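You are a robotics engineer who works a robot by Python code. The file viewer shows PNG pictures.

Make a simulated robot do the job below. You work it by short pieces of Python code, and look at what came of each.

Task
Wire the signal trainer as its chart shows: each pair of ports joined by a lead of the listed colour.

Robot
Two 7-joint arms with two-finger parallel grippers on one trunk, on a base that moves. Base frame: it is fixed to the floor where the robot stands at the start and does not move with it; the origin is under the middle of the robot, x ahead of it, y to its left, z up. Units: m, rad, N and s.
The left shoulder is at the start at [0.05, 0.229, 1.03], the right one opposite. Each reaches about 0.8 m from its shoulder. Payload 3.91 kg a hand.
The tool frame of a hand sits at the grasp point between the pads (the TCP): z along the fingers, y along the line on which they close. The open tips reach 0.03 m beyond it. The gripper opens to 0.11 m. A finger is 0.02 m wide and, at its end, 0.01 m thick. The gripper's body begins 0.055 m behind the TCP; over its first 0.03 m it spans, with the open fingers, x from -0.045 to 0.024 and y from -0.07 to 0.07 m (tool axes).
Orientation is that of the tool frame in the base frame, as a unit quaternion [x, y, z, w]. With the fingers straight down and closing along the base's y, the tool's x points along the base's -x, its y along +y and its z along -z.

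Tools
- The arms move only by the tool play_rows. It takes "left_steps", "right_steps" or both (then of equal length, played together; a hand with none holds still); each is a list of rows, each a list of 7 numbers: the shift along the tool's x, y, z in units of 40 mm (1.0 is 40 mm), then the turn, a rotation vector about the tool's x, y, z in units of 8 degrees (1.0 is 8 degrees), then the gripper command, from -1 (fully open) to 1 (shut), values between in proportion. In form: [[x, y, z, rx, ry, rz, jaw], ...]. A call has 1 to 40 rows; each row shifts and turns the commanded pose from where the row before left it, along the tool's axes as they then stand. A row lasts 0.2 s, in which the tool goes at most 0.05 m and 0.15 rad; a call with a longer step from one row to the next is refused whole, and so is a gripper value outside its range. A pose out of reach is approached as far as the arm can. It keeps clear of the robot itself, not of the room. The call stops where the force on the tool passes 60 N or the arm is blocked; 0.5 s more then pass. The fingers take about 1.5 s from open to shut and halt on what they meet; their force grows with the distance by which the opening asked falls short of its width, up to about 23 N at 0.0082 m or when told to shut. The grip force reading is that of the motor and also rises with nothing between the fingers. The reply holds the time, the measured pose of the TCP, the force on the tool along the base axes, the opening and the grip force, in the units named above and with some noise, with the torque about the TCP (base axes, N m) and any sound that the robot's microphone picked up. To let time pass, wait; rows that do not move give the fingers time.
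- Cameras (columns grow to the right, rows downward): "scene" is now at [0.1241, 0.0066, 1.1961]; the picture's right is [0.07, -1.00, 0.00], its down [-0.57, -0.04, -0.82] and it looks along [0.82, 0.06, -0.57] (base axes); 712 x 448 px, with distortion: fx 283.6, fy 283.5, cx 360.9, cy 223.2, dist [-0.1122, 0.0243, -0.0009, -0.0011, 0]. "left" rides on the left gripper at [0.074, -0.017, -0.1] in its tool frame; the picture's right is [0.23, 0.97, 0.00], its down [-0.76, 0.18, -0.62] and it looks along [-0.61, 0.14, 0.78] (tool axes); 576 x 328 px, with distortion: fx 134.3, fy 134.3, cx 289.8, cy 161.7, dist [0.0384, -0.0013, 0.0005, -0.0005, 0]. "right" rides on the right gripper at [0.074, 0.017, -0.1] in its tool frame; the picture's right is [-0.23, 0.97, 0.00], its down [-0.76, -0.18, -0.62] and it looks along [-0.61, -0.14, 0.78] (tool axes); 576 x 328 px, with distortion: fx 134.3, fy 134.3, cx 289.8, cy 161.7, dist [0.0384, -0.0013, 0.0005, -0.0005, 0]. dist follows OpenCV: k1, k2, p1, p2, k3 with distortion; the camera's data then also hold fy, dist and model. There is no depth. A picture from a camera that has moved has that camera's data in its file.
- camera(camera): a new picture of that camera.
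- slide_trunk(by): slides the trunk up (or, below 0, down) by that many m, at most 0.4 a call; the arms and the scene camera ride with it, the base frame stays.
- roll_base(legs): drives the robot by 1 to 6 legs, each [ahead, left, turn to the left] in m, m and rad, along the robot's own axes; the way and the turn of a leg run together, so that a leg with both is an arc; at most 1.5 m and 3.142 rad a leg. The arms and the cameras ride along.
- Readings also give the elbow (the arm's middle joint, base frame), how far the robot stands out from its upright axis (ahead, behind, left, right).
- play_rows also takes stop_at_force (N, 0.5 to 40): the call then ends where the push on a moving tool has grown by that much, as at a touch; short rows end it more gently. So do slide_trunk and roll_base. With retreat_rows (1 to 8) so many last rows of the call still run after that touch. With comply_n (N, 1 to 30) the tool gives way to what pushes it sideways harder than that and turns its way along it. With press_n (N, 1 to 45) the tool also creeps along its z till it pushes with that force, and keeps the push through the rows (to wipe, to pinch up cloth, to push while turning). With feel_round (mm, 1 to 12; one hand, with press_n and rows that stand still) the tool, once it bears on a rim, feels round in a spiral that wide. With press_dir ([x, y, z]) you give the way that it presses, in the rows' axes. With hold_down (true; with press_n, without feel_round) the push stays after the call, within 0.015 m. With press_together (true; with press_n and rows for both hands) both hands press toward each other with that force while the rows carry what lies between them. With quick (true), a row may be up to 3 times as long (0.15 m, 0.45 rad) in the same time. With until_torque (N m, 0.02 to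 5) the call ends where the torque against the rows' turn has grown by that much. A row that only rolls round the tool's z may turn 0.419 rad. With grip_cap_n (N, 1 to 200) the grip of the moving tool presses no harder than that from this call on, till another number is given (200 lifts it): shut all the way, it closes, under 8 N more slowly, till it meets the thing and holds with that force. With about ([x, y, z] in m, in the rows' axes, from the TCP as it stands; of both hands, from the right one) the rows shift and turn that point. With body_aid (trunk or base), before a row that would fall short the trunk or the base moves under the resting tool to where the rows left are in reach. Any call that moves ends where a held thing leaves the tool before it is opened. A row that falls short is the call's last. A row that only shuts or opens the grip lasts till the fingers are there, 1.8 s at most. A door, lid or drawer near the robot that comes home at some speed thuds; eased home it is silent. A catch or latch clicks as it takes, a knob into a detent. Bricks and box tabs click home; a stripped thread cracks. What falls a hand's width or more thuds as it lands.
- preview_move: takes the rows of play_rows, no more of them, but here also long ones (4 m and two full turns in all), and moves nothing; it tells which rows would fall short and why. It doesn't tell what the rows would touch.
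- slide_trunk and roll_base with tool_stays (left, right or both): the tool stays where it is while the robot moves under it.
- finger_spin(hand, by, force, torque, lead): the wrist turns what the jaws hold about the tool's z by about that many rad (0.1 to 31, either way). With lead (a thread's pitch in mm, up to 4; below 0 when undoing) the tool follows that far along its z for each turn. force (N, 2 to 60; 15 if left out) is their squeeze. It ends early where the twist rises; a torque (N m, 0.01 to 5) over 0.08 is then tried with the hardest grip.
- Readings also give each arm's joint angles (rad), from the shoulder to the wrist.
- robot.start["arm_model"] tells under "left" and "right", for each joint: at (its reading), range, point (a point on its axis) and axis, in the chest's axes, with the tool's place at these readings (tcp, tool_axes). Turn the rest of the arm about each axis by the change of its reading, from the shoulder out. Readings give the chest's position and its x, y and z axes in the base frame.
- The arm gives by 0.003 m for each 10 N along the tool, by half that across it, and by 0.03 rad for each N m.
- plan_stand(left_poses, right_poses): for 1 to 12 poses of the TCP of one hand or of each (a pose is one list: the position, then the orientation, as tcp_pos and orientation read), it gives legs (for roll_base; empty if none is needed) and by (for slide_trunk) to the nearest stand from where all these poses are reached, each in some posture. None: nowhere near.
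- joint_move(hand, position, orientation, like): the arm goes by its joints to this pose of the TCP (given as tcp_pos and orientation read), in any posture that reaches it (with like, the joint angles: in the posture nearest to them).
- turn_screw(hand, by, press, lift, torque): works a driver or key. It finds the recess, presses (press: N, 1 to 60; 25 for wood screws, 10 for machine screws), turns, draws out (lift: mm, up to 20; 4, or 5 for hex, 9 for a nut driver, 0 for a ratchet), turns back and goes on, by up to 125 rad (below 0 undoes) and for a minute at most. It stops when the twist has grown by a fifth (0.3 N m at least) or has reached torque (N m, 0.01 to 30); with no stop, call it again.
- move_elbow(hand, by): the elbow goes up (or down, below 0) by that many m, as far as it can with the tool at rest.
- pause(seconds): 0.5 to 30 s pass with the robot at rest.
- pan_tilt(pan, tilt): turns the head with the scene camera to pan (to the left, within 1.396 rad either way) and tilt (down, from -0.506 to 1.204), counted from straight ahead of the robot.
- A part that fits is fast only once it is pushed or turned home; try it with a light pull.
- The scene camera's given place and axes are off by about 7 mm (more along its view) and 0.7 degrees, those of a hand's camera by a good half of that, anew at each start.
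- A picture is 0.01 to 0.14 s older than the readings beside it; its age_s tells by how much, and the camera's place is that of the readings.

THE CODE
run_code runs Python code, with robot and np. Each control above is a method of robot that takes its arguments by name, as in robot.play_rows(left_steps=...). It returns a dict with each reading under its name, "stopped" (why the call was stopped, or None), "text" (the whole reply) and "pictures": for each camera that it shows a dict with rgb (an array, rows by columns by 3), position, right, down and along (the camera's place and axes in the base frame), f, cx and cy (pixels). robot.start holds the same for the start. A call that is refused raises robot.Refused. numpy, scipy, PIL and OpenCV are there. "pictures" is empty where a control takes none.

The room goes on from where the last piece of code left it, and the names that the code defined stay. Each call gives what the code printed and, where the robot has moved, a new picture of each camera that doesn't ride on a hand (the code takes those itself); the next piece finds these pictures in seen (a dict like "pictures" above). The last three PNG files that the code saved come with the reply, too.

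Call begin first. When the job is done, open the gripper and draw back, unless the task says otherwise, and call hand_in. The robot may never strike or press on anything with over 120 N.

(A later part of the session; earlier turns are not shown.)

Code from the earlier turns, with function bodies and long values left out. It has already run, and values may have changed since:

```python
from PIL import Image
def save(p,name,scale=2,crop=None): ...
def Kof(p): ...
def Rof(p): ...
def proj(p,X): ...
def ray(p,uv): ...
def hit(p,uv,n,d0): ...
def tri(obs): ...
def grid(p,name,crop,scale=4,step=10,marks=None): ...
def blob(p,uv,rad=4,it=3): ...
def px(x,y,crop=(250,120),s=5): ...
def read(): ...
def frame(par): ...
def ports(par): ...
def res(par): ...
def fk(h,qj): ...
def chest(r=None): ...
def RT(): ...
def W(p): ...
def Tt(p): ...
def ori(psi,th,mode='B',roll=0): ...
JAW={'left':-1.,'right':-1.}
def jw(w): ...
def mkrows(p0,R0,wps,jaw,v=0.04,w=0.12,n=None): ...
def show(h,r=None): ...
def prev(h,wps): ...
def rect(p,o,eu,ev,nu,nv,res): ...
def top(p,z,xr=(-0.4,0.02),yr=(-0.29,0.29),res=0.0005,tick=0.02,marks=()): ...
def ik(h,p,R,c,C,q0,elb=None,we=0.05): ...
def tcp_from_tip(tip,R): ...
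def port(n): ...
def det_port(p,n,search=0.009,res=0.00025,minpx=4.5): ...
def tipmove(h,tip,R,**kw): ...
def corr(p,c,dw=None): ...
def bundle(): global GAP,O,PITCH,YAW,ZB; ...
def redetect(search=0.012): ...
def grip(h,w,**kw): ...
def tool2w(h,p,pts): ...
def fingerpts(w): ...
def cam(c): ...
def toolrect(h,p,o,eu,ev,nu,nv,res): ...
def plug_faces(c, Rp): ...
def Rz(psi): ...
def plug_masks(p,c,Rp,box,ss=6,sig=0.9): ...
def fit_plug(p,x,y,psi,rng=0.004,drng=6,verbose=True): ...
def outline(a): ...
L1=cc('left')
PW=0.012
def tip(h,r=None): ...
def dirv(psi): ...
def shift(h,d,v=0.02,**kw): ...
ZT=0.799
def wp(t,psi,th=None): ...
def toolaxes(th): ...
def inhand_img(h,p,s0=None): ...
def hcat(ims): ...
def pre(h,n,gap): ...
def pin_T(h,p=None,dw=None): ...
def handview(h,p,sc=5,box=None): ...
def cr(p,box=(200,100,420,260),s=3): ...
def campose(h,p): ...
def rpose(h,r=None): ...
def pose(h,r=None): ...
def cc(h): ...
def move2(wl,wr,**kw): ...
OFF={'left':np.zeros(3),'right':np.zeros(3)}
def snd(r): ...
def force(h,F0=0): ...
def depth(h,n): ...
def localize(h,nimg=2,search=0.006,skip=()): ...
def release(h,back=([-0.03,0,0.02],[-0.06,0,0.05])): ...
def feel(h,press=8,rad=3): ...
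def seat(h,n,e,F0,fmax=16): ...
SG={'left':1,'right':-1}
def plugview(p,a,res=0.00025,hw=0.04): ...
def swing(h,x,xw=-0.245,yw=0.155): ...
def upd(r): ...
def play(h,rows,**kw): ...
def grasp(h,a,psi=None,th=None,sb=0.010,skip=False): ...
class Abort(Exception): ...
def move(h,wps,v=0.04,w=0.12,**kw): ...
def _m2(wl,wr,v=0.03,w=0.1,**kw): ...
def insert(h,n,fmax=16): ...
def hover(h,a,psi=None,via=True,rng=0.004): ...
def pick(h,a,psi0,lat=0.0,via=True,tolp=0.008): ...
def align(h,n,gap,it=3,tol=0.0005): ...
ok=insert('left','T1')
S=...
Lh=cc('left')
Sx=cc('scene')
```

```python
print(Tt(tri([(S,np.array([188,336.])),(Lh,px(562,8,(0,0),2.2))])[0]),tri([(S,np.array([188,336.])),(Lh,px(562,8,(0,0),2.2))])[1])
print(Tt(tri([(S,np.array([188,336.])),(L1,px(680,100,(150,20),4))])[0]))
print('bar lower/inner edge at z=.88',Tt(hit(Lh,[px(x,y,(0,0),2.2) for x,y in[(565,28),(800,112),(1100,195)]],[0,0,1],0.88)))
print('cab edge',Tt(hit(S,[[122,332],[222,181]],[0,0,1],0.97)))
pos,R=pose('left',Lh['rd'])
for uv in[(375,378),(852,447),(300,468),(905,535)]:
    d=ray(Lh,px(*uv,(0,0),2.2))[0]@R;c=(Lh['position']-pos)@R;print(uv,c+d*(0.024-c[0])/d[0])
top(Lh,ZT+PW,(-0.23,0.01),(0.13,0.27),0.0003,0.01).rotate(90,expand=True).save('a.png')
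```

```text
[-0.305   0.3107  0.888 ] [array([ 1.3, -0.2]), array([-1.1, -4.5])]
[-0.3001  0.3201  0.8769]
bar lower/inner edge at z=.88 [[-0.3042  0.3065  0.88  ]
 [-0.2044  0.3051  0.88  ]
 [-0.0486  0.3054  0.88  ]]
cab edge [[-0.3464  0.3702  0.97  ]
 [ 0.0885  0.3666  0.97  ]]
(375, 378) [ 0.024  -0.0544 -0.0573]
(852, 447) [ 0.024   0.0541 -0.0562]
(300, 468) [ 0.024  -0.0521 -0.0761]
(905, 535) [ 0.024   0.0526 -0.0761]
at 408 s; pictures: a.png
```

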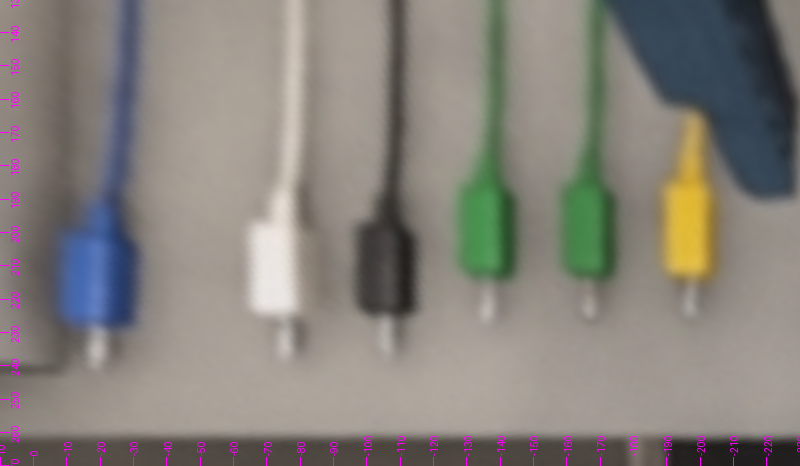

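```python
def wpr(t,psi,th,roll=0):
    R=ori(psi,th,'B',roll);return (tcp_from_tip(t,R),R)
THV=10
def hov2(aL,aR,rollL=0,rollR=0):
    JAW['left']=JAW['right']=jw(0.022)
    move2([wpr([aL[0],aL[1]-.04,ZT+.035],90,THV,rollL)],[wpr([aR[0],aR[1]+.04,ZT+.035],-90,THV,rollR)],v=0.015);read()
    out=[];ims=[]
    for h,a in(('left',aL),('right',aR)):
        p=cc(h);b,e=fit_plug(p,a[0],a[1],SG[h]*90,drng=0);out.append(b);ims.append(plugview(p,b))
        if e>0.5 or np.hypot(*(b[:2]-a[:2]))>0.006: hcat(ims+[handview(h,p,4)]).save('a.png');raise Abort('fit doubtful')
    hcat(ims).save('a.png');return out
def take2(bL,bR,rollL=0,rollR=0,lat=-0.001):
    g={h:np.array([b[0],b[1],0])-0.013*dirv(SG[h]*90)+[lat,0,0] for h,b in(('left',bL),('right',bR))}
    zz={h:ZT+0.004+0.021*abs(np.sin(np.radians(ro))) for h,ro in(('left',rollL),('right',rollR))}
    def at(dz,dx=0,dy=0,ro=1): return [wpr(g['left']+[dx,-dy,zz['left']+dz],90,THV,rollL*ro)],[wpr(g['right']+[dx,dy,zz['right']+dz],-90,THV,rollR*ro)]
    move2(*at(0.022),v=0.015);move2(*at(0),v=0.005,stop_at_force=4)
    JAW['left']=JAW['right']=1.;r=upd(robot.play_rows(left_steps=[[0,0,0,0,0,0,1.]],right_steps=[[0,0,0,0,0,0,1.]]));r=read()
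    print('widths',r['left_width'],r['right_width'],r['left_wrist_force'],r['right_wrist_force'])
    if not(0.0105<r['left_width']<0.016 and 0.0105<r['right_width']<0.016): raise Abort('grip')
    return g,zz
def put2(g,zz,xn,rollL=0,rollR=0):
    def at(dz,x=None,dy=0,ro=1):
        o=[]
        for h,r_ in(('left',rollL),('right',rollR)):
            t=g[h]+[0,-SG[h]*dy,zz[h]+dz]
            if x is not None:t[0]=x
            o.append([wpr(t,SG[h]*90,THV,r_*ro)])
        return o
    move2(*at(0.028,dy=.001),v=0.01);move2(*at(0.028,xn,.001),v=0.012,stop_at_force=4);move2(*at(0.0008,xn),v=0.006,stop_at_force=5)
    JAW['left']=JAW['right']=jw(.022);upd(robot.play_rows(left_steps=[[0,0,0,0,0,0,jw(.022)]],right_steps=[[0,0,0,0,0,0,jw(.022)]]))
    move2(*at(0.031,xn),v=0.01)
move2([wpr([-.26,.19,.86],90,THV)],[wpr([-.27,-.21,.92],-45,30)]);move2([None],[wpr([-.26,-.19,.86],-90,THV)])
aL,e=fit_plug(Sx,-.198,.214,90,drng=0);aR,e=fit_plug(Sx,-.198,-.227,-90,drng=0)
bL,bR=hov2(aL,aR);show('left');show('right')
```

```text
plug [-0.1973  0.2139 91.5323] res 0.178
plug [ -0.1993  -0.2258 -95.4085] res 0.119
plug [-0.1952  0.2136 90.1465] res 0.175
plug [ -0.1963  -0.2255 -89.5308] res 0.309
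left T [-0.1966  0.1701  0.8601] psi 88.9 th 10.1 yz 0.003 F [ 0.8065  0.574  -0.8   ] w 0.022 q [ 1.35  0.57 -1.73  1.58  1.28 -1.45 -0.49] elb [-0.353  0.377  1.134]
right T [-0.1972 -0.1808  0.8637] psi -88.5 th 10.1 yz -0.006 F [-0.7889  0.1329  0.2   ] w 0.022 q [ 1.34  0.58 -1.71  1.57  1.27 -1.46 -0.53] elb [-0.366 -0.384  1.131]
at 415 s; pictures: scene, a.png
```

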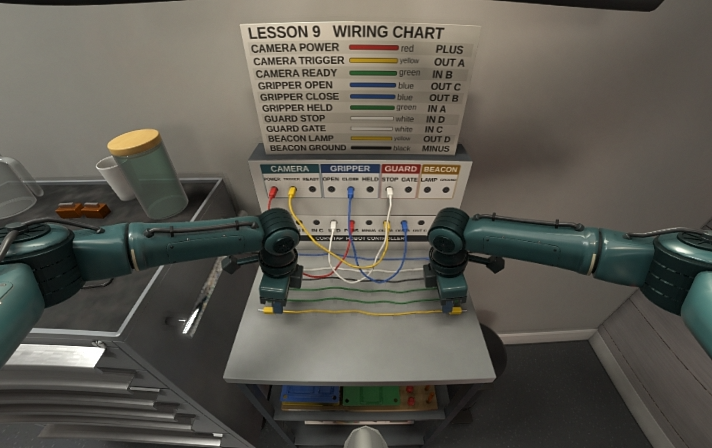

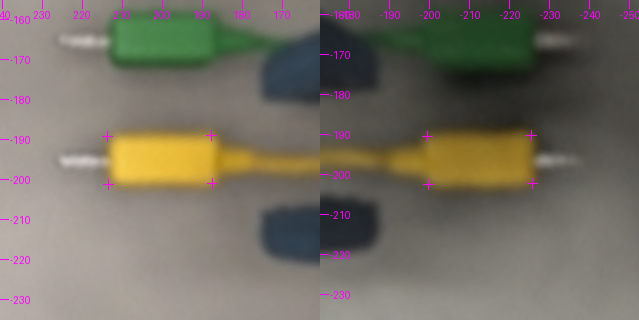

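```python
g,zz=take2(bL,bR);put2(g,zz,-0.320)
def hov2(aL,aR,rollL=0,rollR=0,off=0.028):
    JAW['left']=JAW['right']=jw(0.022)
    move2([wpr([aL[0],aL[1]-off,ZT+.035],90,THV,rollL)],[wpr([aR[0],aR[1]+off,ZT+.035],-90,THV,rollR)],v=0.015,stop_at_force=4);read()
    out=[];ims=[]
    for h,a in(('left',aL),('right',aR)):
        p=cc(h);b,e=fit_plug(p,a[0],a[1],SG[h]*90,drng=0);out.append(b);ims.append(plugview(p,b))
        if e>0.6 or np.hypot(*(b[:2]-a[:2]))>0.006: hcat(ims+[handview(h,p,4)]).save('a.png');raise Abort('fit doubtful')
    hcat(ims).save('a.png');return out
bL,bR=hov2(np.array([-.165,.214]),np.array([-.166,-.226]))
save(cc('scene'),'b.png',3,(200,150,510,400))
```

```text
widths 0.0121 0.0121 [0.8, -0.4, 0.4] [-0.2, 0.4, 0.4]
plug [-0.1651  0.2136 91.9113] res 0.266
plug [ -0.1654  -0.2264 -92.9234] res 0.495
at 435 s; pictures: scene, a.png, b.png
```

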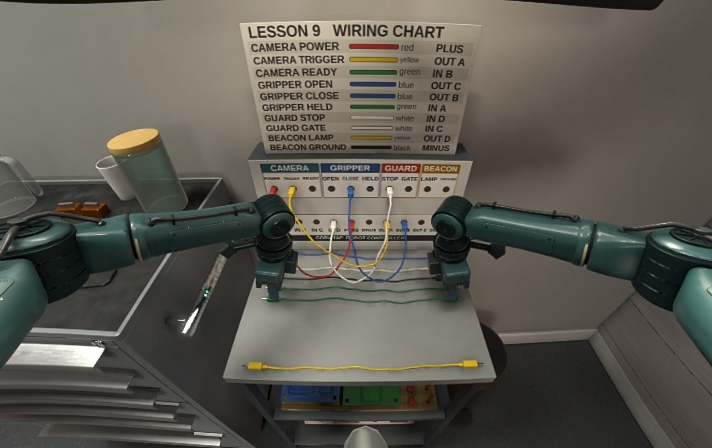

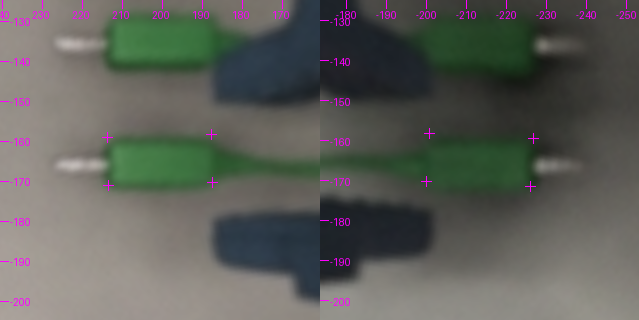

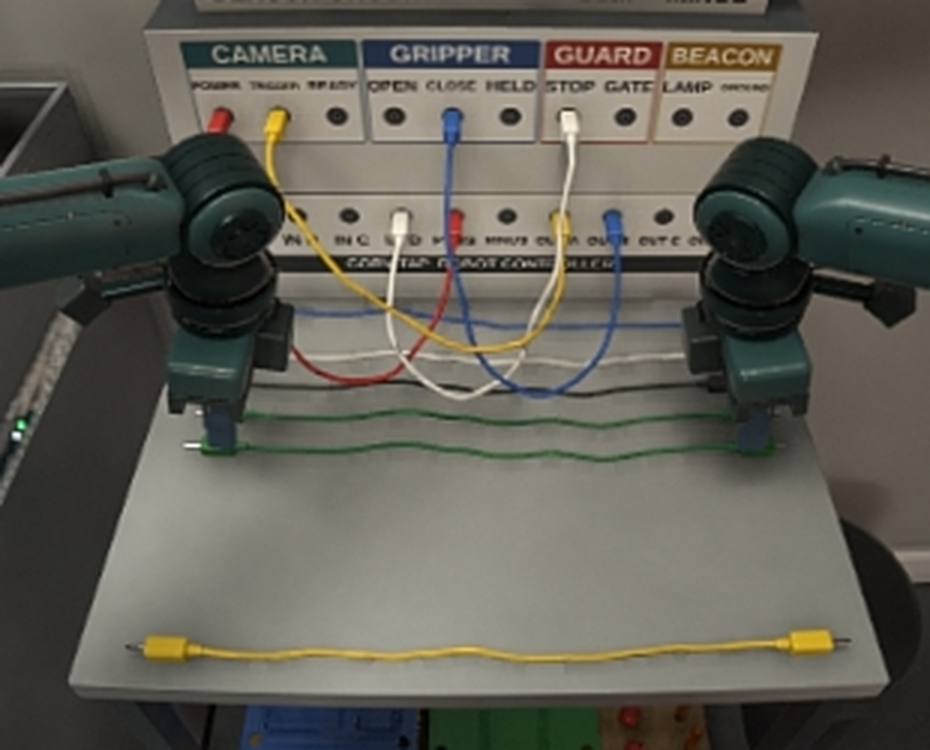

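```python
g,zz=take2(bL,bR);put2(g,zz,-0.287)
bL,bR=hov2(np.array([-.135,.214]),np.array([-.136,-.226]),off=0.025)
g,zz=take2(bL,bR);put2(g,zz,-0.254)
bL,bR=hov2(np.array([-.104,.225]),np.array([-.105,-.214]),off=0.022)
save(cc('scene'),'b.png',3,(200,150,510,400));show('left');show('right')
```

```text
widths 0.0121 0.0122 [0.0, -0.4, 0.7] [0.0, -0.3, -0.2]
plug [-0.1335  0.2127 91.1284] res 0.309
plug [ -0.1338  -0.2257 -91.7103] res 0.428
widths 0.0119 0.0122 [0.4, -0.3, 0.2] [-0.3, -1.1, 1.2]
Traceback (most recent call last):
  File "code62", line 4, in <module>
    g,zz=take2(bL,bR);put2(g,zz,-0.254)
                      ~~~~^^^^^^^^^^^^^
  File "code60", line 30, in put2
    move2(*at(0.028,dy=.001),v=0.01);move2(*at(0.028,xn,.001),v=0.012,stop_at_force=4);move2(*at(0.0008,xn),v=0.006,stop_at_force=5)
                                                                                       ~~~~~^^^^^^^^^^^^^^^^^^^^^^^^^^^^^^^^^^^^^^^^
  File "code32", line 30, in move2
    P={h:pose(h) for h in('left','right')};r=_m2(wl,wr,**kw)
                                             ~~~^^^^^^^^^^^^
  File "code47", line 10, in _m2
    if r['stopped']: CMD.clear();raise Abort(r['stopped'])
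                                 ^^^^^^^^^^^^^^^^^^^^^^^^^
Abort: stopped in row 5 (left hand): the force on the tool changed by as much as was asked; the commanded pose now lies on the row's line, as far along as the tool got
at 468 s; pictures: scene, a.png
```

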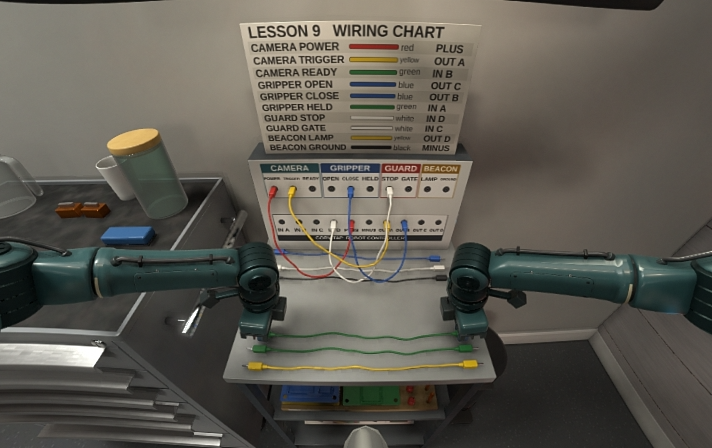

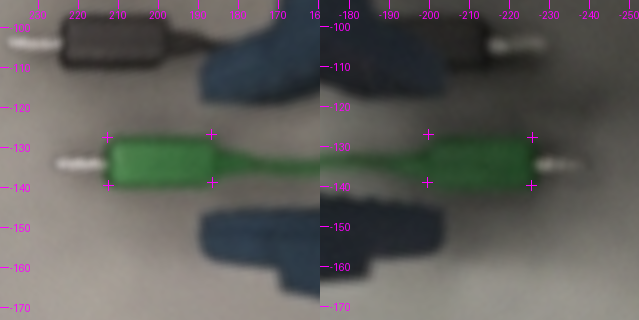

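```python
def drop2(g,zz,xn,rollL=0,rollR=0):
    for h in('left','right'): cc(h);print(h,tip(h),zz[h])
    assert all(tip(h)[2]-zz[h]<0.005 for h in zz)
    JAW['left']=JAW['right']=jw(.022);upd(robot.play_rows(left_steps=[[0,0,0,0,0,0,jw(.022)]],right_steps=[[0,0,0,0,0,0,jw(.022)]]))
    move2(*[[wpr([xn,g[h][1],zz[h]+.031],SG[h]*90,THV,ro)] for h,ro in(('left',rollL),('right',rollR))],v=0.01)
def put2(g,zz,xn,rollL=0,rollR=0):
    def at(dz,x=None,dy=0,ro=1):
        o=[]
        for h,r_ in(('left',rollL),('right',rollR)):
            t=g[h]+[0,-SG[h]*dy,zz[h]+dz]
            if x is not None:t[0]=x
            o.append([wpr(t,SG[h]*90,THV,r_*ro)])
        return o
    move2(*at(0.028,dy=.001),v=0.01);move2(*at(0.028,xn,.001),v=0.012,stop_at_force=4)
    try: move2(*at(0.0015,xn),v=0.006,stop_at_force=5)
    except Abort as ex: print('touched down')
    drop2(g,zz,xn,rollL,rollR)
drop2(g,zz,-0.254)
bL,bR=hov2(np.array([-.104,.225]),np.array([-.105,-.214]),off=0.022)
save(cc('scene'),'b.png',3,(200,150,510,400));show('left');show('right')
```

```text
left [-0.2535  0.2004  0.8063] 0.803
right [-0.254  -0.2113  0.805 ] 0.803
plug [-0.101   0.2251 89.9331] res 0.212
plug [ -0.1028  -0.2147 -90.7292] res 0.393
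left T [-0.1048  0.2009  0.8618] psi 88.0 th 10.1 yz 0.006 F [-0.1962  0.6415  0.8   ] w 0.0221 q [ 1.36  0.44 -1.7   1.12  1.36 -1.4  -0.83] elb [-0.334  0.34   1.135]
right T [-0.1066 -0.1885  0.8631] psi -91.0 th 9.6 yz 0.002 F [-0.6571  0.3135  0.2   ] w 0.0221 q [ 1.34  0.38 -1.66  1.07  1.34 -1.42 -0.84] elb [-0.339 -0.33   1.133]
at 476 s; pictures: scene, a.png, b.png
```

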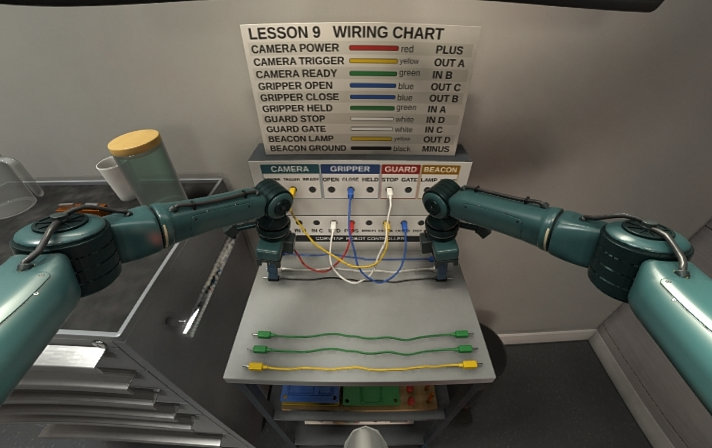

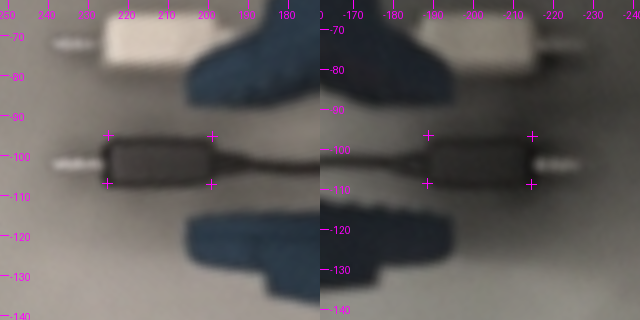

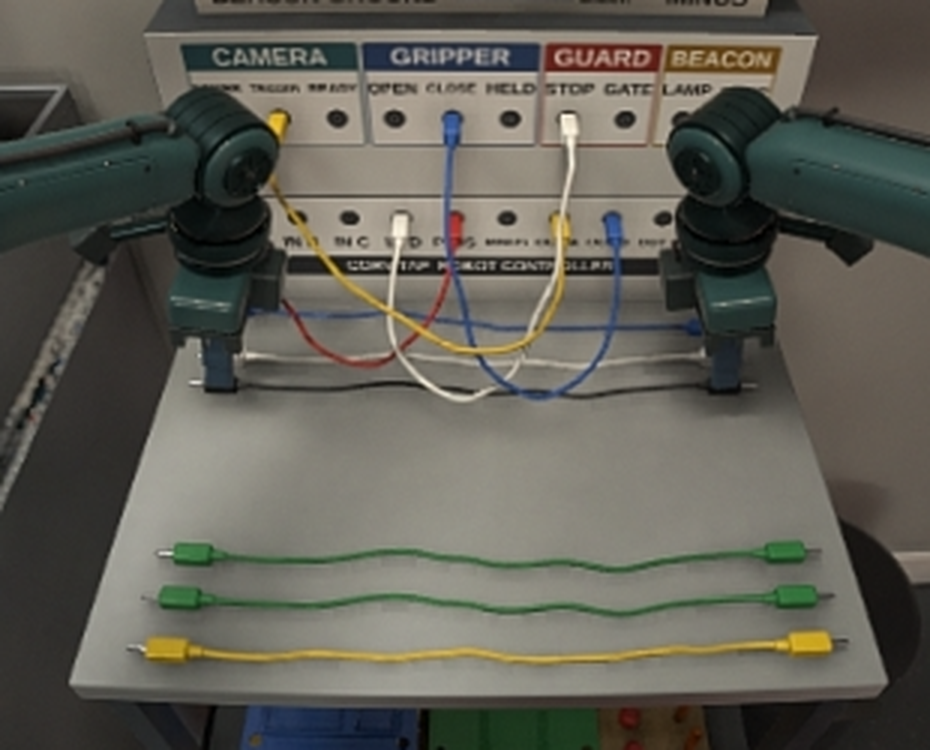

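```python
g,zz=take2(bL,bR);put2(g,zz,-0.221)
move2([wpr([-.16,.205,ZT+.035],90,THV,-12)],[wpr([-.16,-.195,ZT+.035],-90,THV,8)],v=0.02)
bL,bR=hov2(np.array([-.072,.226]),np.array([-.072,-.215]),-12,8,off=0.02)
save(cc('scene'),'b.png',3,(200,150,510,400));print(force('left'),force('right'));save(cc('left'),'c.png',1.6)
```

```text
widths 0.0119 0.0119 [0.0, -0.7, 0.5] [-0.9, -0.6, 0.0]
left [-0.2215  0.2115  0.8048] 0.803
right [-0.2203 -0.2001  0.8048] 0.803
plug [-0.071   0.2263 90.0886] res 0.246
plug [ -0.0715  -0.2122 -89.9752] res 0.107
[-0.4111 -0.0322 -0.4   ] [-0.082   0.1152 -0.2   ]
at 496 s; pictures: scene, a.png, b.png, c.png
```

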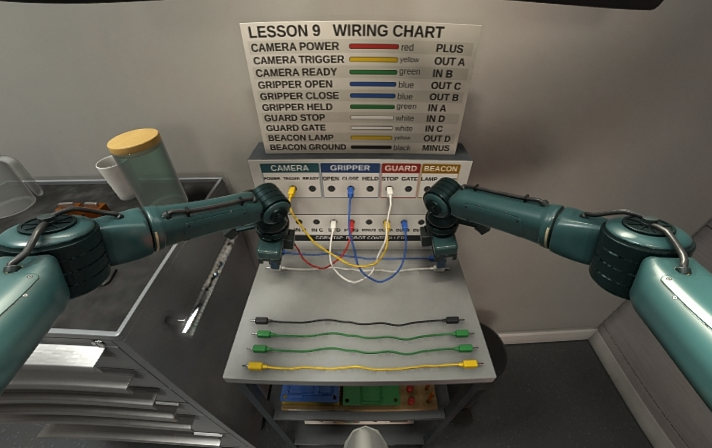

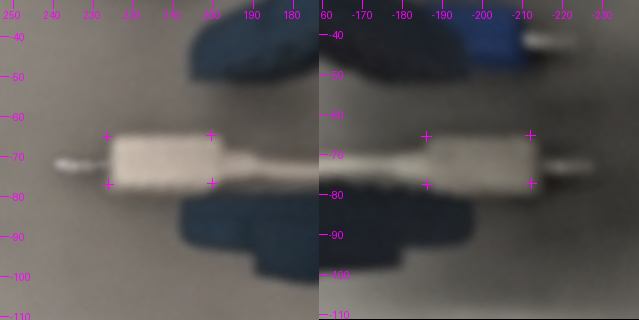

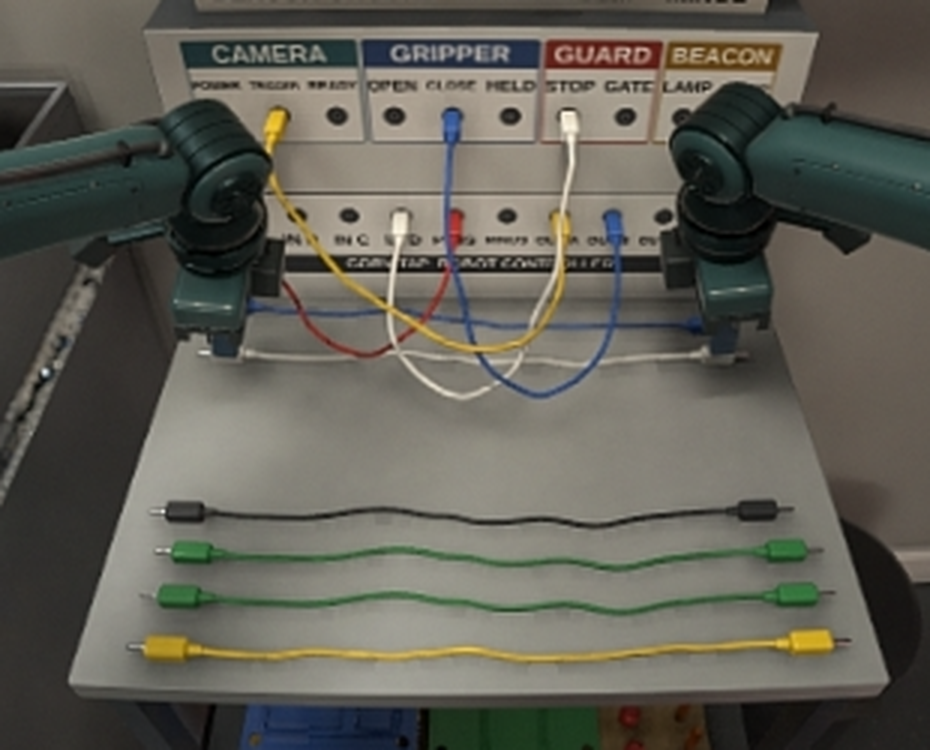

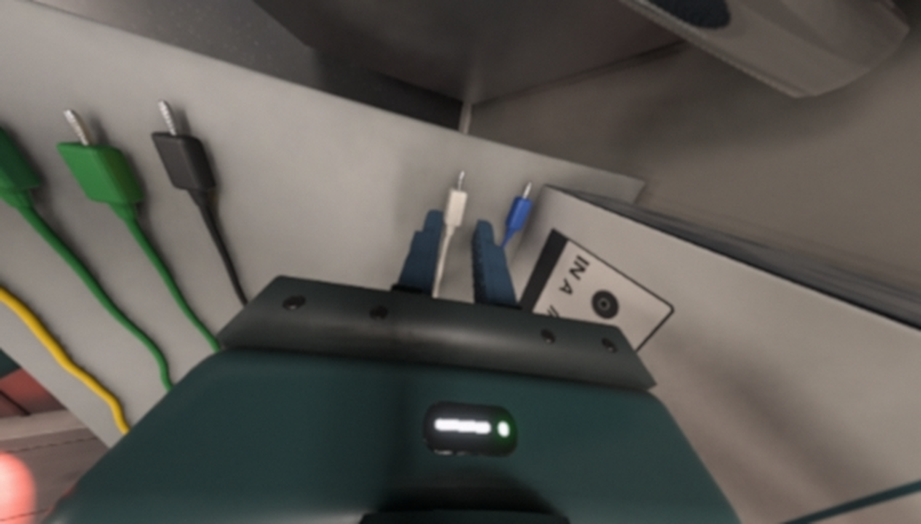

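```python
def take2(bL,bR,rollL=0,rollR=0,lat=-0.001):
    g={h:np.array([b[0],b[1],0])-0.013*dirv(SG[h]*90)+[lat,0,0] for h,b in(('left',bL),('right',bR))}
    zz={h:ZT+0.0025+0.021*abs(np.sin(np.radians(ro))) for h,ro in(('left',rollL),('right',rollR))}
    def at(dz): return [wpr(g['left']+[0,0,zz['left']+dz],90,THV,rollL)],[wpr(g['right']+[0,0,zz['right']+dz],-90,THV,rollR)]
    move2(*at(0.022),v=0.015);move2(*at(0.003),v=0.005,stop_at_force=4)
    for h in('left','right'):
        r=shift(h,[0,0,-0.007],v=0.001,stop_at_force=3);cc(h);print(h,tip(h),round(zz[h],4),bool(r['stopped']));zz[h]=tip(h)[2]
    JAW['left']=JAW['right']=1.;r=upd(robot.play_rows(left_steps=[[0,0,0,0,0,0,1.]],right_steps=[[0,0,0,0,0,0,1.]]));r=read()
    print('widths',r['left_width'],r['right_width'],r['left_wrist_force'],r['right_wrist_force'])
    if not(0.0105<r['left_width']<0.016 and 0.0105<r['right_width']<0.016): raise Abort('grip')
    return g,zz
g,zz=take2(bL,bR,-12,8,lat=-0.0015);put2(g,zz,-0.187,-12,8)
save(cc('scene'),'b.png',3,(200,150,510,400))
Lb=cc('left');Rb=cc('right')
hcat([top(Lb,ZT+PW,(-0.07,0.01),(0.10,0.26),0.0003,0.01),top(Rb,ZT+PW,(-0.07,0.01),(-0.26,-0.10),0.0003,0.01)]).save('a.png')
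```

```text
left [-0.0722  0.2137  0.806 ] 0.8059 True
right [-0.0721 -0.2002  0.8037] 0.8044 True
widths 0.0122 0.0121 [0.1, 0.8, 0.0] [0.0, 0.5, -0.2]
left [-0.1869  0.2127  0.8066] 0.8059831981898564
right [-0.1879 -0.1982  0.8058] 0.8036952780898408
at 513 s; pictures: scene, b.png, a.png
```

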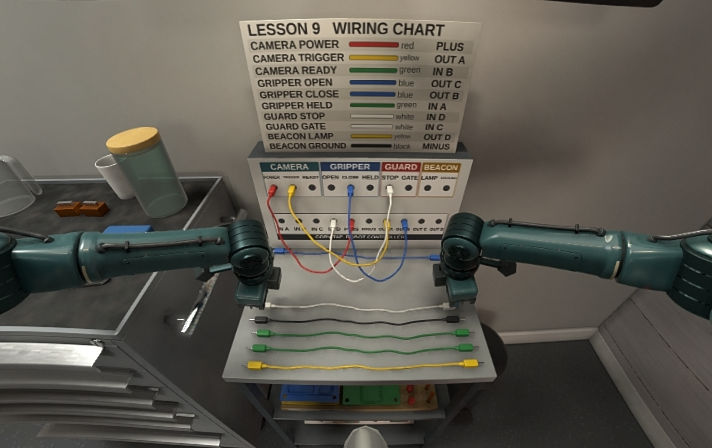

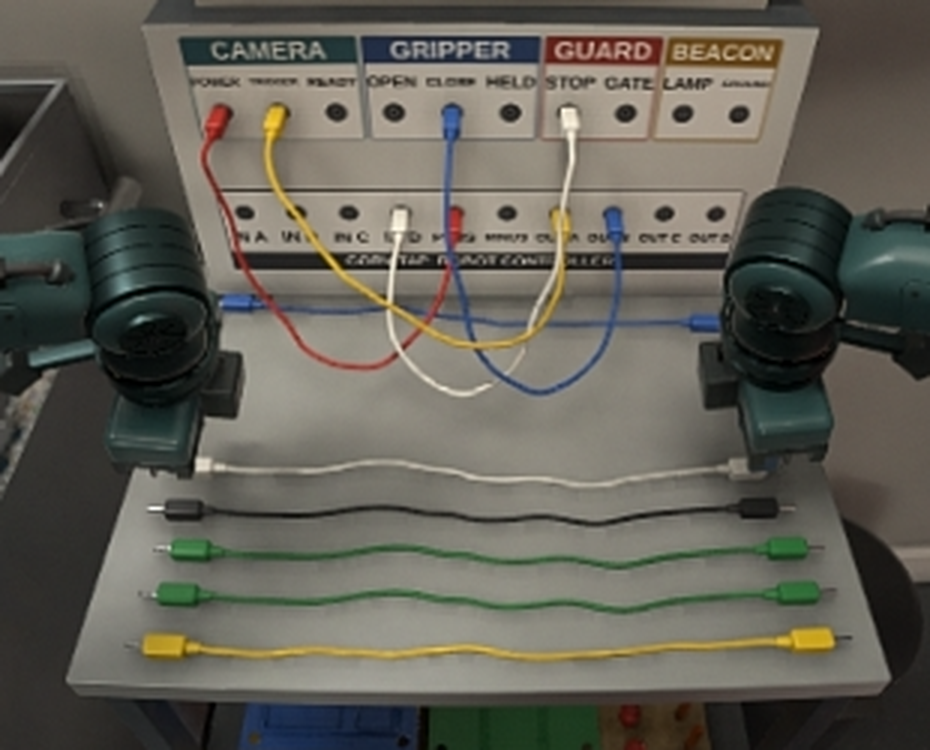

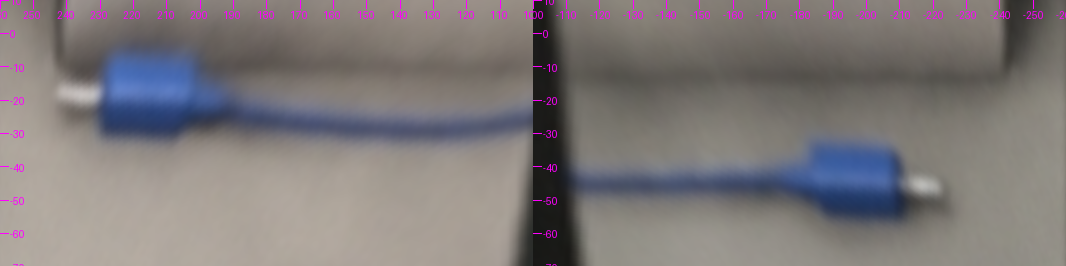

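```python
JAW['right']=jw(0.019)
move('right',[wpr([-.14,-.19,ZT+.035],-90,0,16)],v=0.02)
r=move('right',[wpr([-.046,-.185,ZT+.035],-90,0,16)],v=0.01,stop_at_force=3);print(r['stopped']);read()
p=cc('right');b,e=fit_plug(p,-.040,-.210,-90,drng=0);show('right')
hcat([plugview(p,b),Image.fromarray(p['rgb']).resize((864,492))]).save('a.png')
```

```text
None
plug [ -0.0391  -0.2107 -92.749 ] res 0.382
right T [-0.0538 -0.187   0.864 ] psi -0.0 th 15.8 yz -0.273 F [-0.4609 -0.328   0.5   ] w 0.0191 q [ 1.32  0.44 -1.64  1.08  1.26 -1.09 -0.85] elb [-0.349 -0.344  1.129]
at 519 s; pictures: scene, a.png
```

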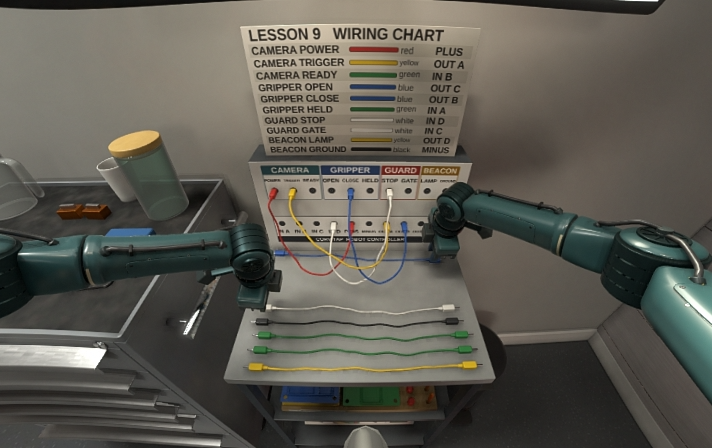

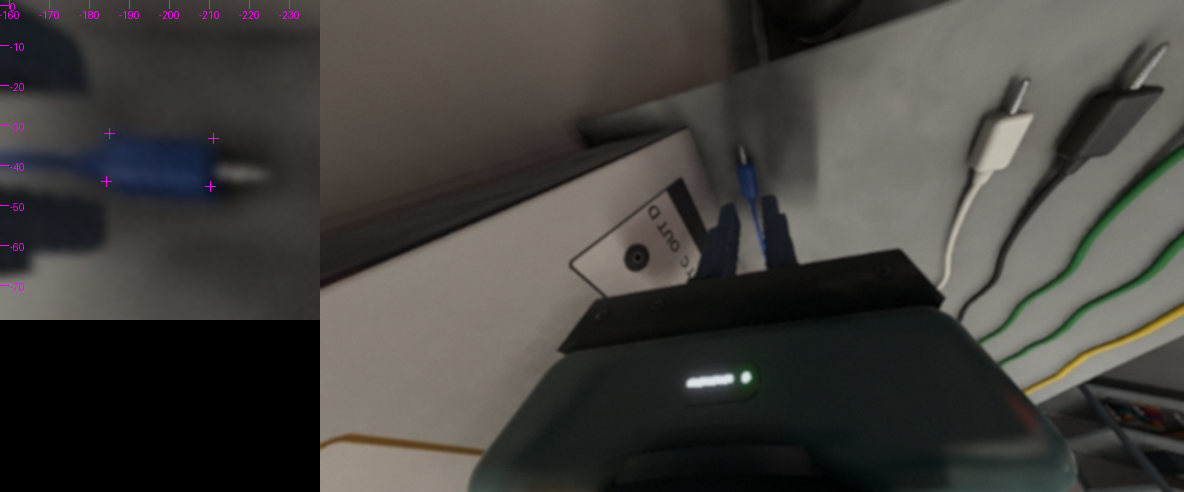

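```python
JAW['right']=jw(0.021)
r=move('right',[wpr([-.044,-.198,ZT+.025],-90,0,16),wpr([-.0395,-.198,ZT+.010],-90,0,16)],v=0.005,stop_at_force=3);assert not r['stopped']
r=shift('right',[0,0,-0.008],v=0.001,stop_at_force=3);cc('right');print(tip('right'),bool(r['stopped']));zR0=tip('right')[2]
r=grip('right',0);r=read();print(r['right_width'],r['right_wrist_force']);assert 0.0105<r['right_width']<0.016
shift('right',[-0.005,0.001,0.012],v=0.005)
move('right',[wpr([-.135,-.185,ZT+.02],-90,0,16)],v=0.01);r=read();print(r['right_width'])
Lb=cc('left');S=cc('scene')
top(Lb,ZT+0.003,(-0.09,0.01),(0.06,0.26),0.0003,0.01).save('a.png');save(S,'b.png',3,(200,150,510,400))
```

```text
[-0.038  -0.1994  0.8058] True
0.0128 [-1.2, -1.5, 2.4]
0.0123
at 528 s; pictures: scene, a.png, b.png
```

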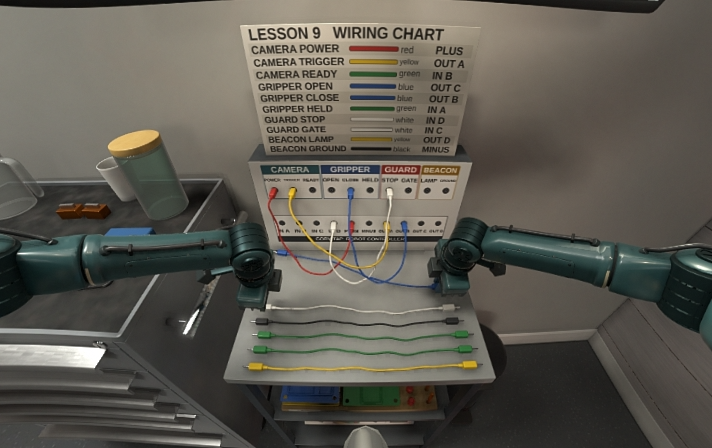

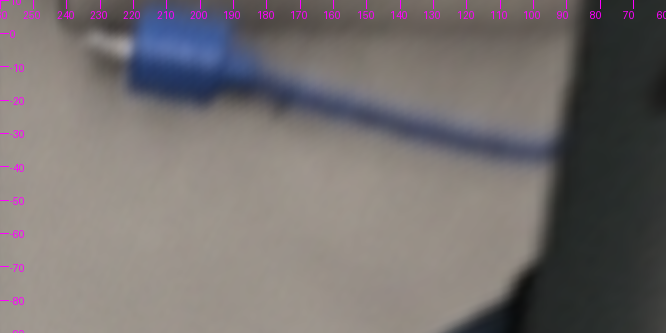

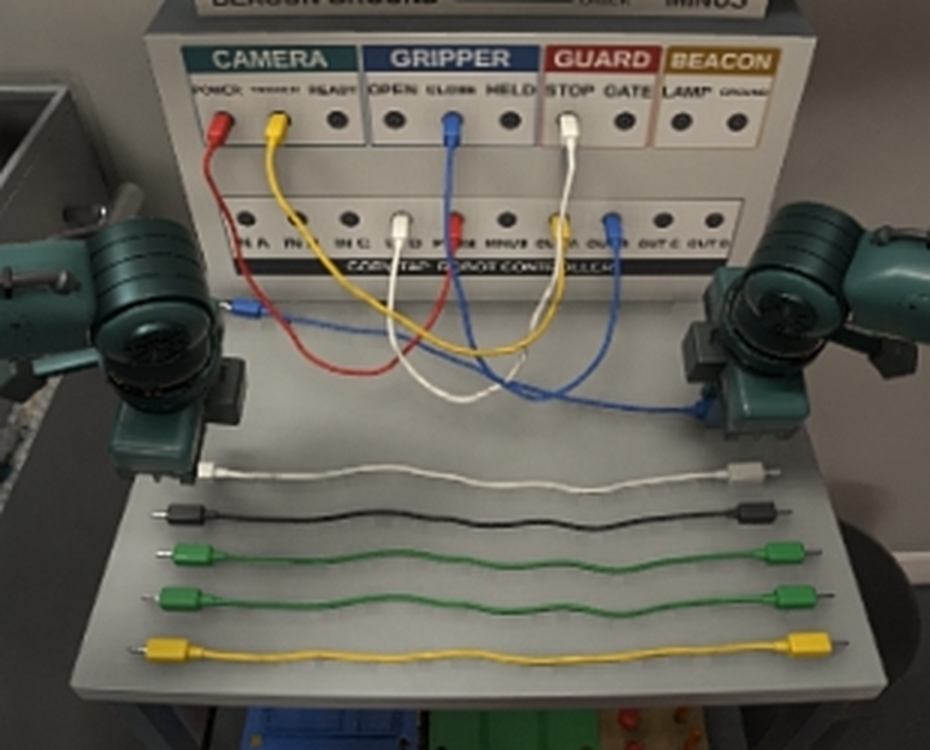

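```python
grip('left',0.0)
RK=lambda t:wpr(t,90,-8,-35)
wps=[RK([-.13,.135,ZT+.035]),RK([-.10,.135,ZT+.028])]
print(prev('left',wps+[RK([-.013,.135,ZT+.008])]))
move('left',wps,v=0.02)
r=move('left',[RK([-.03,.135,ZT+.026])],v=0.01,stop_at_force=3);print(r['stopped'],force('left'));show('left')
p=cc('left');print(tip('left'))
hcat([top(p,ZT+0.003,(-0.07,0.01),(0.09,0.25),0.0003,0.01),Image.fromarray(p['rgb']).resize((864,492))]).save('a.png')
```

```text
every row is in reach
None [ 0.5263  0.1142 -0.1   ]
left T [-0.0495  0.1399  0.8497] psi -13.4 th 35.9 yz 0.576 F [ 0.5263  0.1142 -0.1   ] w 0.0 q [ 1.26  0.52 -1.72  1.31  0.84 -0.75 -0.44] elb [-0.354  0.367  1.114]
[-0.0322  0.1347  0.8247]
at 534 s; pictures: scene, a.png
```

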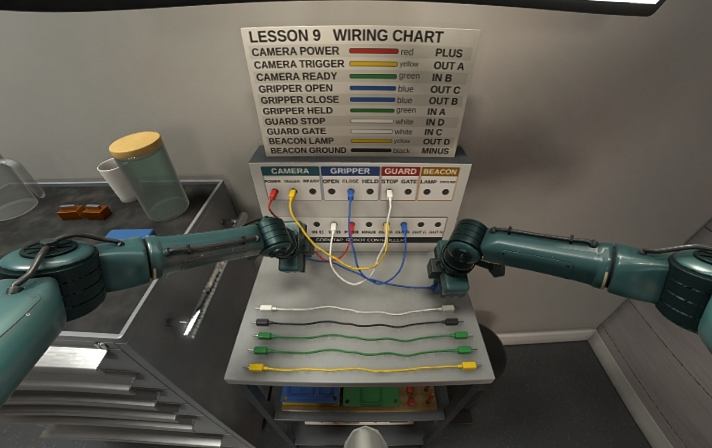

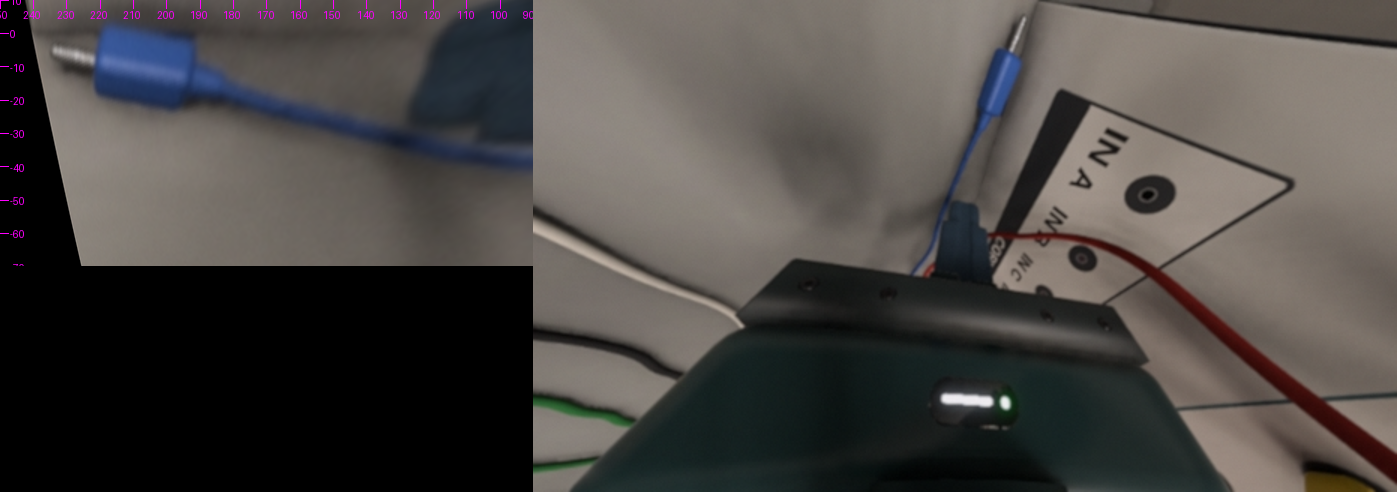

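```python
r=move('left',[RK([-.0145,.132,ZT+.018]),RK([-.0145,.132,ZT+.011])],v=0.003,stop_at_force=3);print(r['stopped'],force('left'));assert not r['stopped']
r=shift('left',[0,0,-0.009],v=0.001,stop_at_force=3);cc('left');t=tip('left');print(t,bool(r['stopped']))
zk=t[2]+0.0004
r=move('left',[RK([-.04,.14,zk]),RK([-.065,.16,zk])],v=0.005,stop_at_force=6);print(r['stopped'],force('left'))
p=cc('left');print(tip('left'))
hcat([top(p,ZT+0.006,(-0.11,0.01),(0.09,0.25),0.0003,0.01),Image.fromarray(p['rgb']).resize((864,492))]).save('a.png')
```

```text
None [-0.5097 -0.0156  1.1   ]
[-0.0135  0.1329  0.8071] True
None [-1.0546 -1.4449  0.5   ]
[-0.0652  0.1596  0.8073]
at 543 s; pictures: scene, a.png
```

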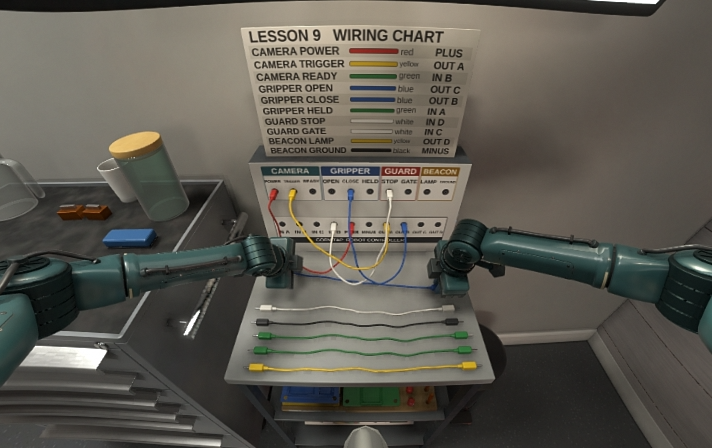

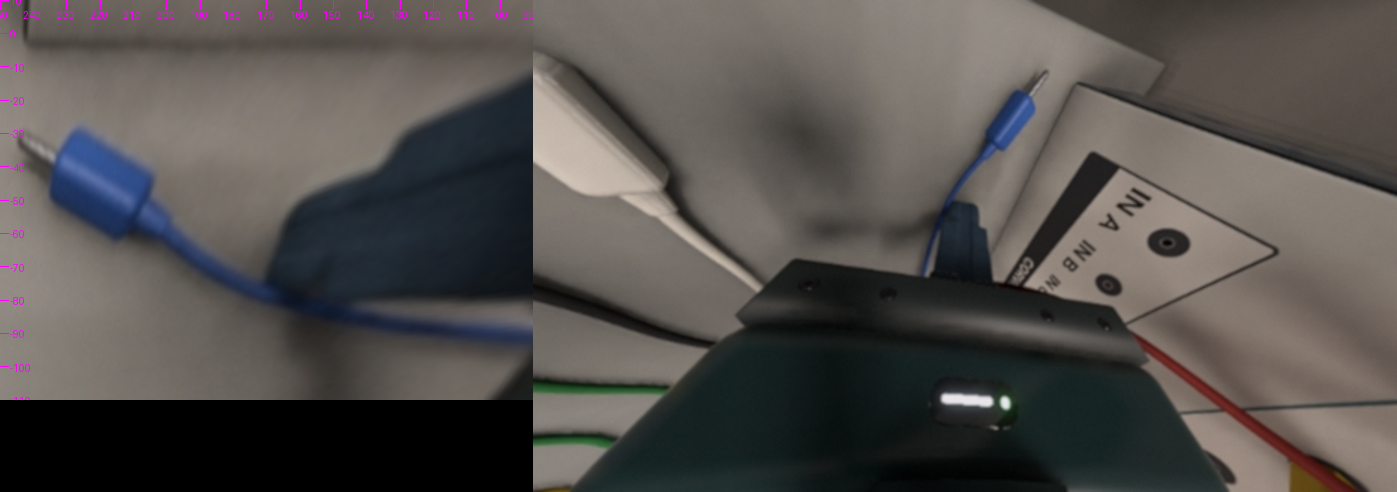

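```python
RK=lambda t:wpr(t,90,10,-35)
r=move('left',[RK([-.075,.168,zk+.0005])],v=0.003,w=0.04,stop_at_force=6);print(r['stopped'])
r=move('left',[RK([-.10,.18,zk+.0003]),RK([-.138,.183,zk+.0003])],v=0.005,stop_at_force=6);print(r['stopped'],force('left'))
p=cc('left');print(tip('left'))
hcat([top(p,ZT+0.006,(-0.20,-0.05),(0.12,0.27),0.0003,0.01),Image.fromarray(p['rgb']).resize((864,492))]).save('a.png')
```

```text
None
None [2.2691 0.2262 2.6   ]
[-0.1368  0.1821  0.8071]
at 549 s; pictures: scene, a.png
```

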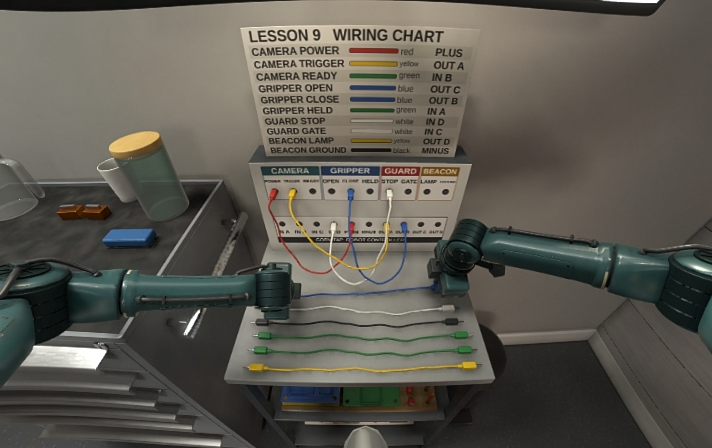

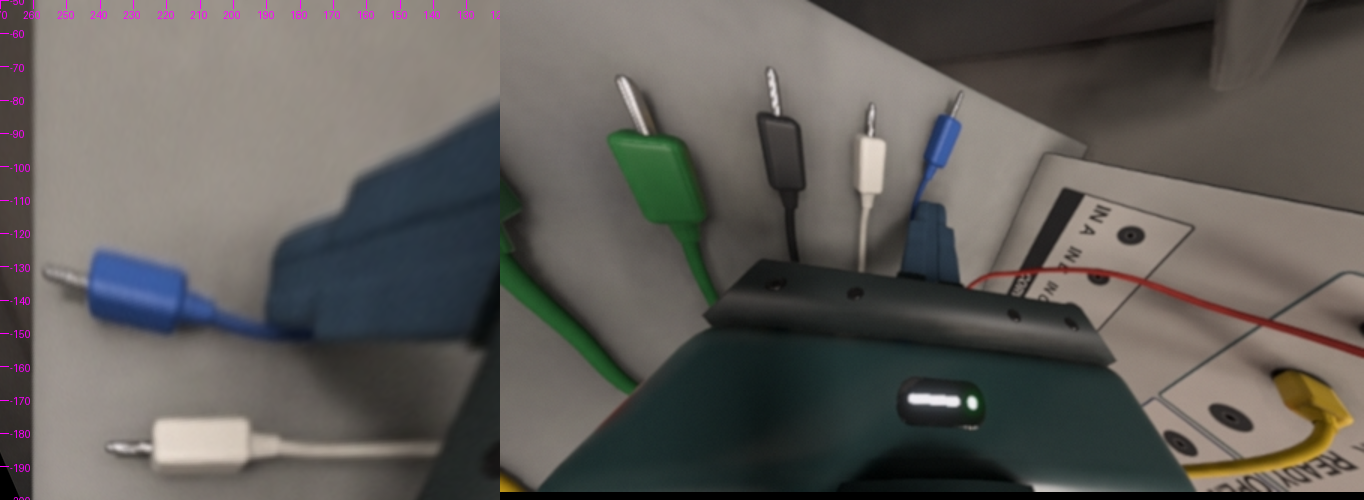

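```python
move('left',[RK([-.134,.183,zk+.03])],v=0.01)
move('left',[RK([-.2,.19,ZT+.05]),wp([-.26,.2,.90],70,40)],v=0.02)
move('right',[wpr([-.138,-.192,zR0+.008],-84,0,16)],v=0.006)
r=shift('right',[0,0,-0.012],v=0.002,stop_at_force=3);cc('right');print(tip('right'),zR0,bool(r['stopped']))
grip('right',0.024);shift('right',[-0.006,0,0.03],v=0.01)
move('right',[wpr([-.25,-.2,.86],-84,0,0),wp([-.26,-.21,.92],-45,40),wp([-.22,-.24,.98],0,50)],v=0.03)
read();S=cc('scene');top(S,ZT+PW,(-0.35,-0.08),(-0.27,0.27),0.0005,0.02).save('a.png')
```

```text
[-0.1379 -0.1911  0.8073] 0.8058138747993504 True
at 562 s; pictures: scene, a.png
```

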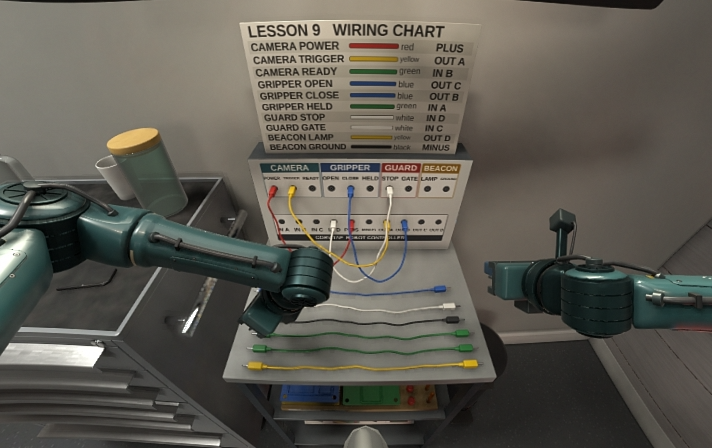

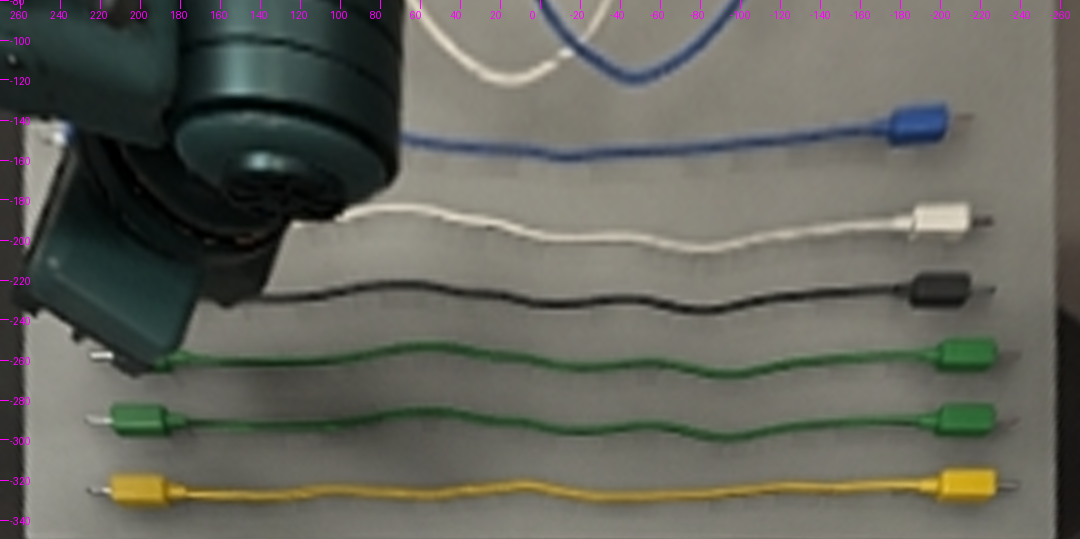

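```python
def hover(h,a,psi=None,via=True,rng=0.004,back=0.05):
    psi=a[2] if psi is None else psi
    hov=np.array([a[0],a[1],ZT+0.04])-back*dirv(psi)
    JAW[h]=jw(0.022)
    if via:
        wps=[wp([min(a[0],-.25),SG[h]*.2,.94],psi/2),wp([min(hov[0],-.27),hov[1]+SG[h]*.03,hov[2]+.03],psi)]
        move(h,wps if via!=2 else wps[1:])
    if hov[0]>-.24: move(h,[wp([-.25,hov[1],hov[2]],psi)],v=0.03)
    r=move(h,[wp(hov,psi)],v=0.015,stop_at_force=4)
    if r['stopped']: raise Abort('touch in hover')
    read();pose(h)
    p=cc(h);b,e=fit_plug(p,a[0],a[1],a[2],rng=rng,drng=0)
    return p,b,e
p,b,e=hover('left',[-.135,.236,76],via=2,rng=0.006);show('left')
hcat([plugview(p,b),Image.fromarray(p['rgb']).resize((864,492))]).save('a.png')
```

```text
plug [-0.1442  0.2363 85.7188] res 0.418
left T [-0.1523  0.1664  0.8578] psi 75.8 th 49.9 yz 0.004 F [-0.6747 -0.3934  0.    ] w 0.022 q [ 1.43  0.11 -2.13  1.21  1.13 -1.71 -0.56] elb [-0.313  0.245  1.147]
at 569 s; pictures: scene, a.png
```

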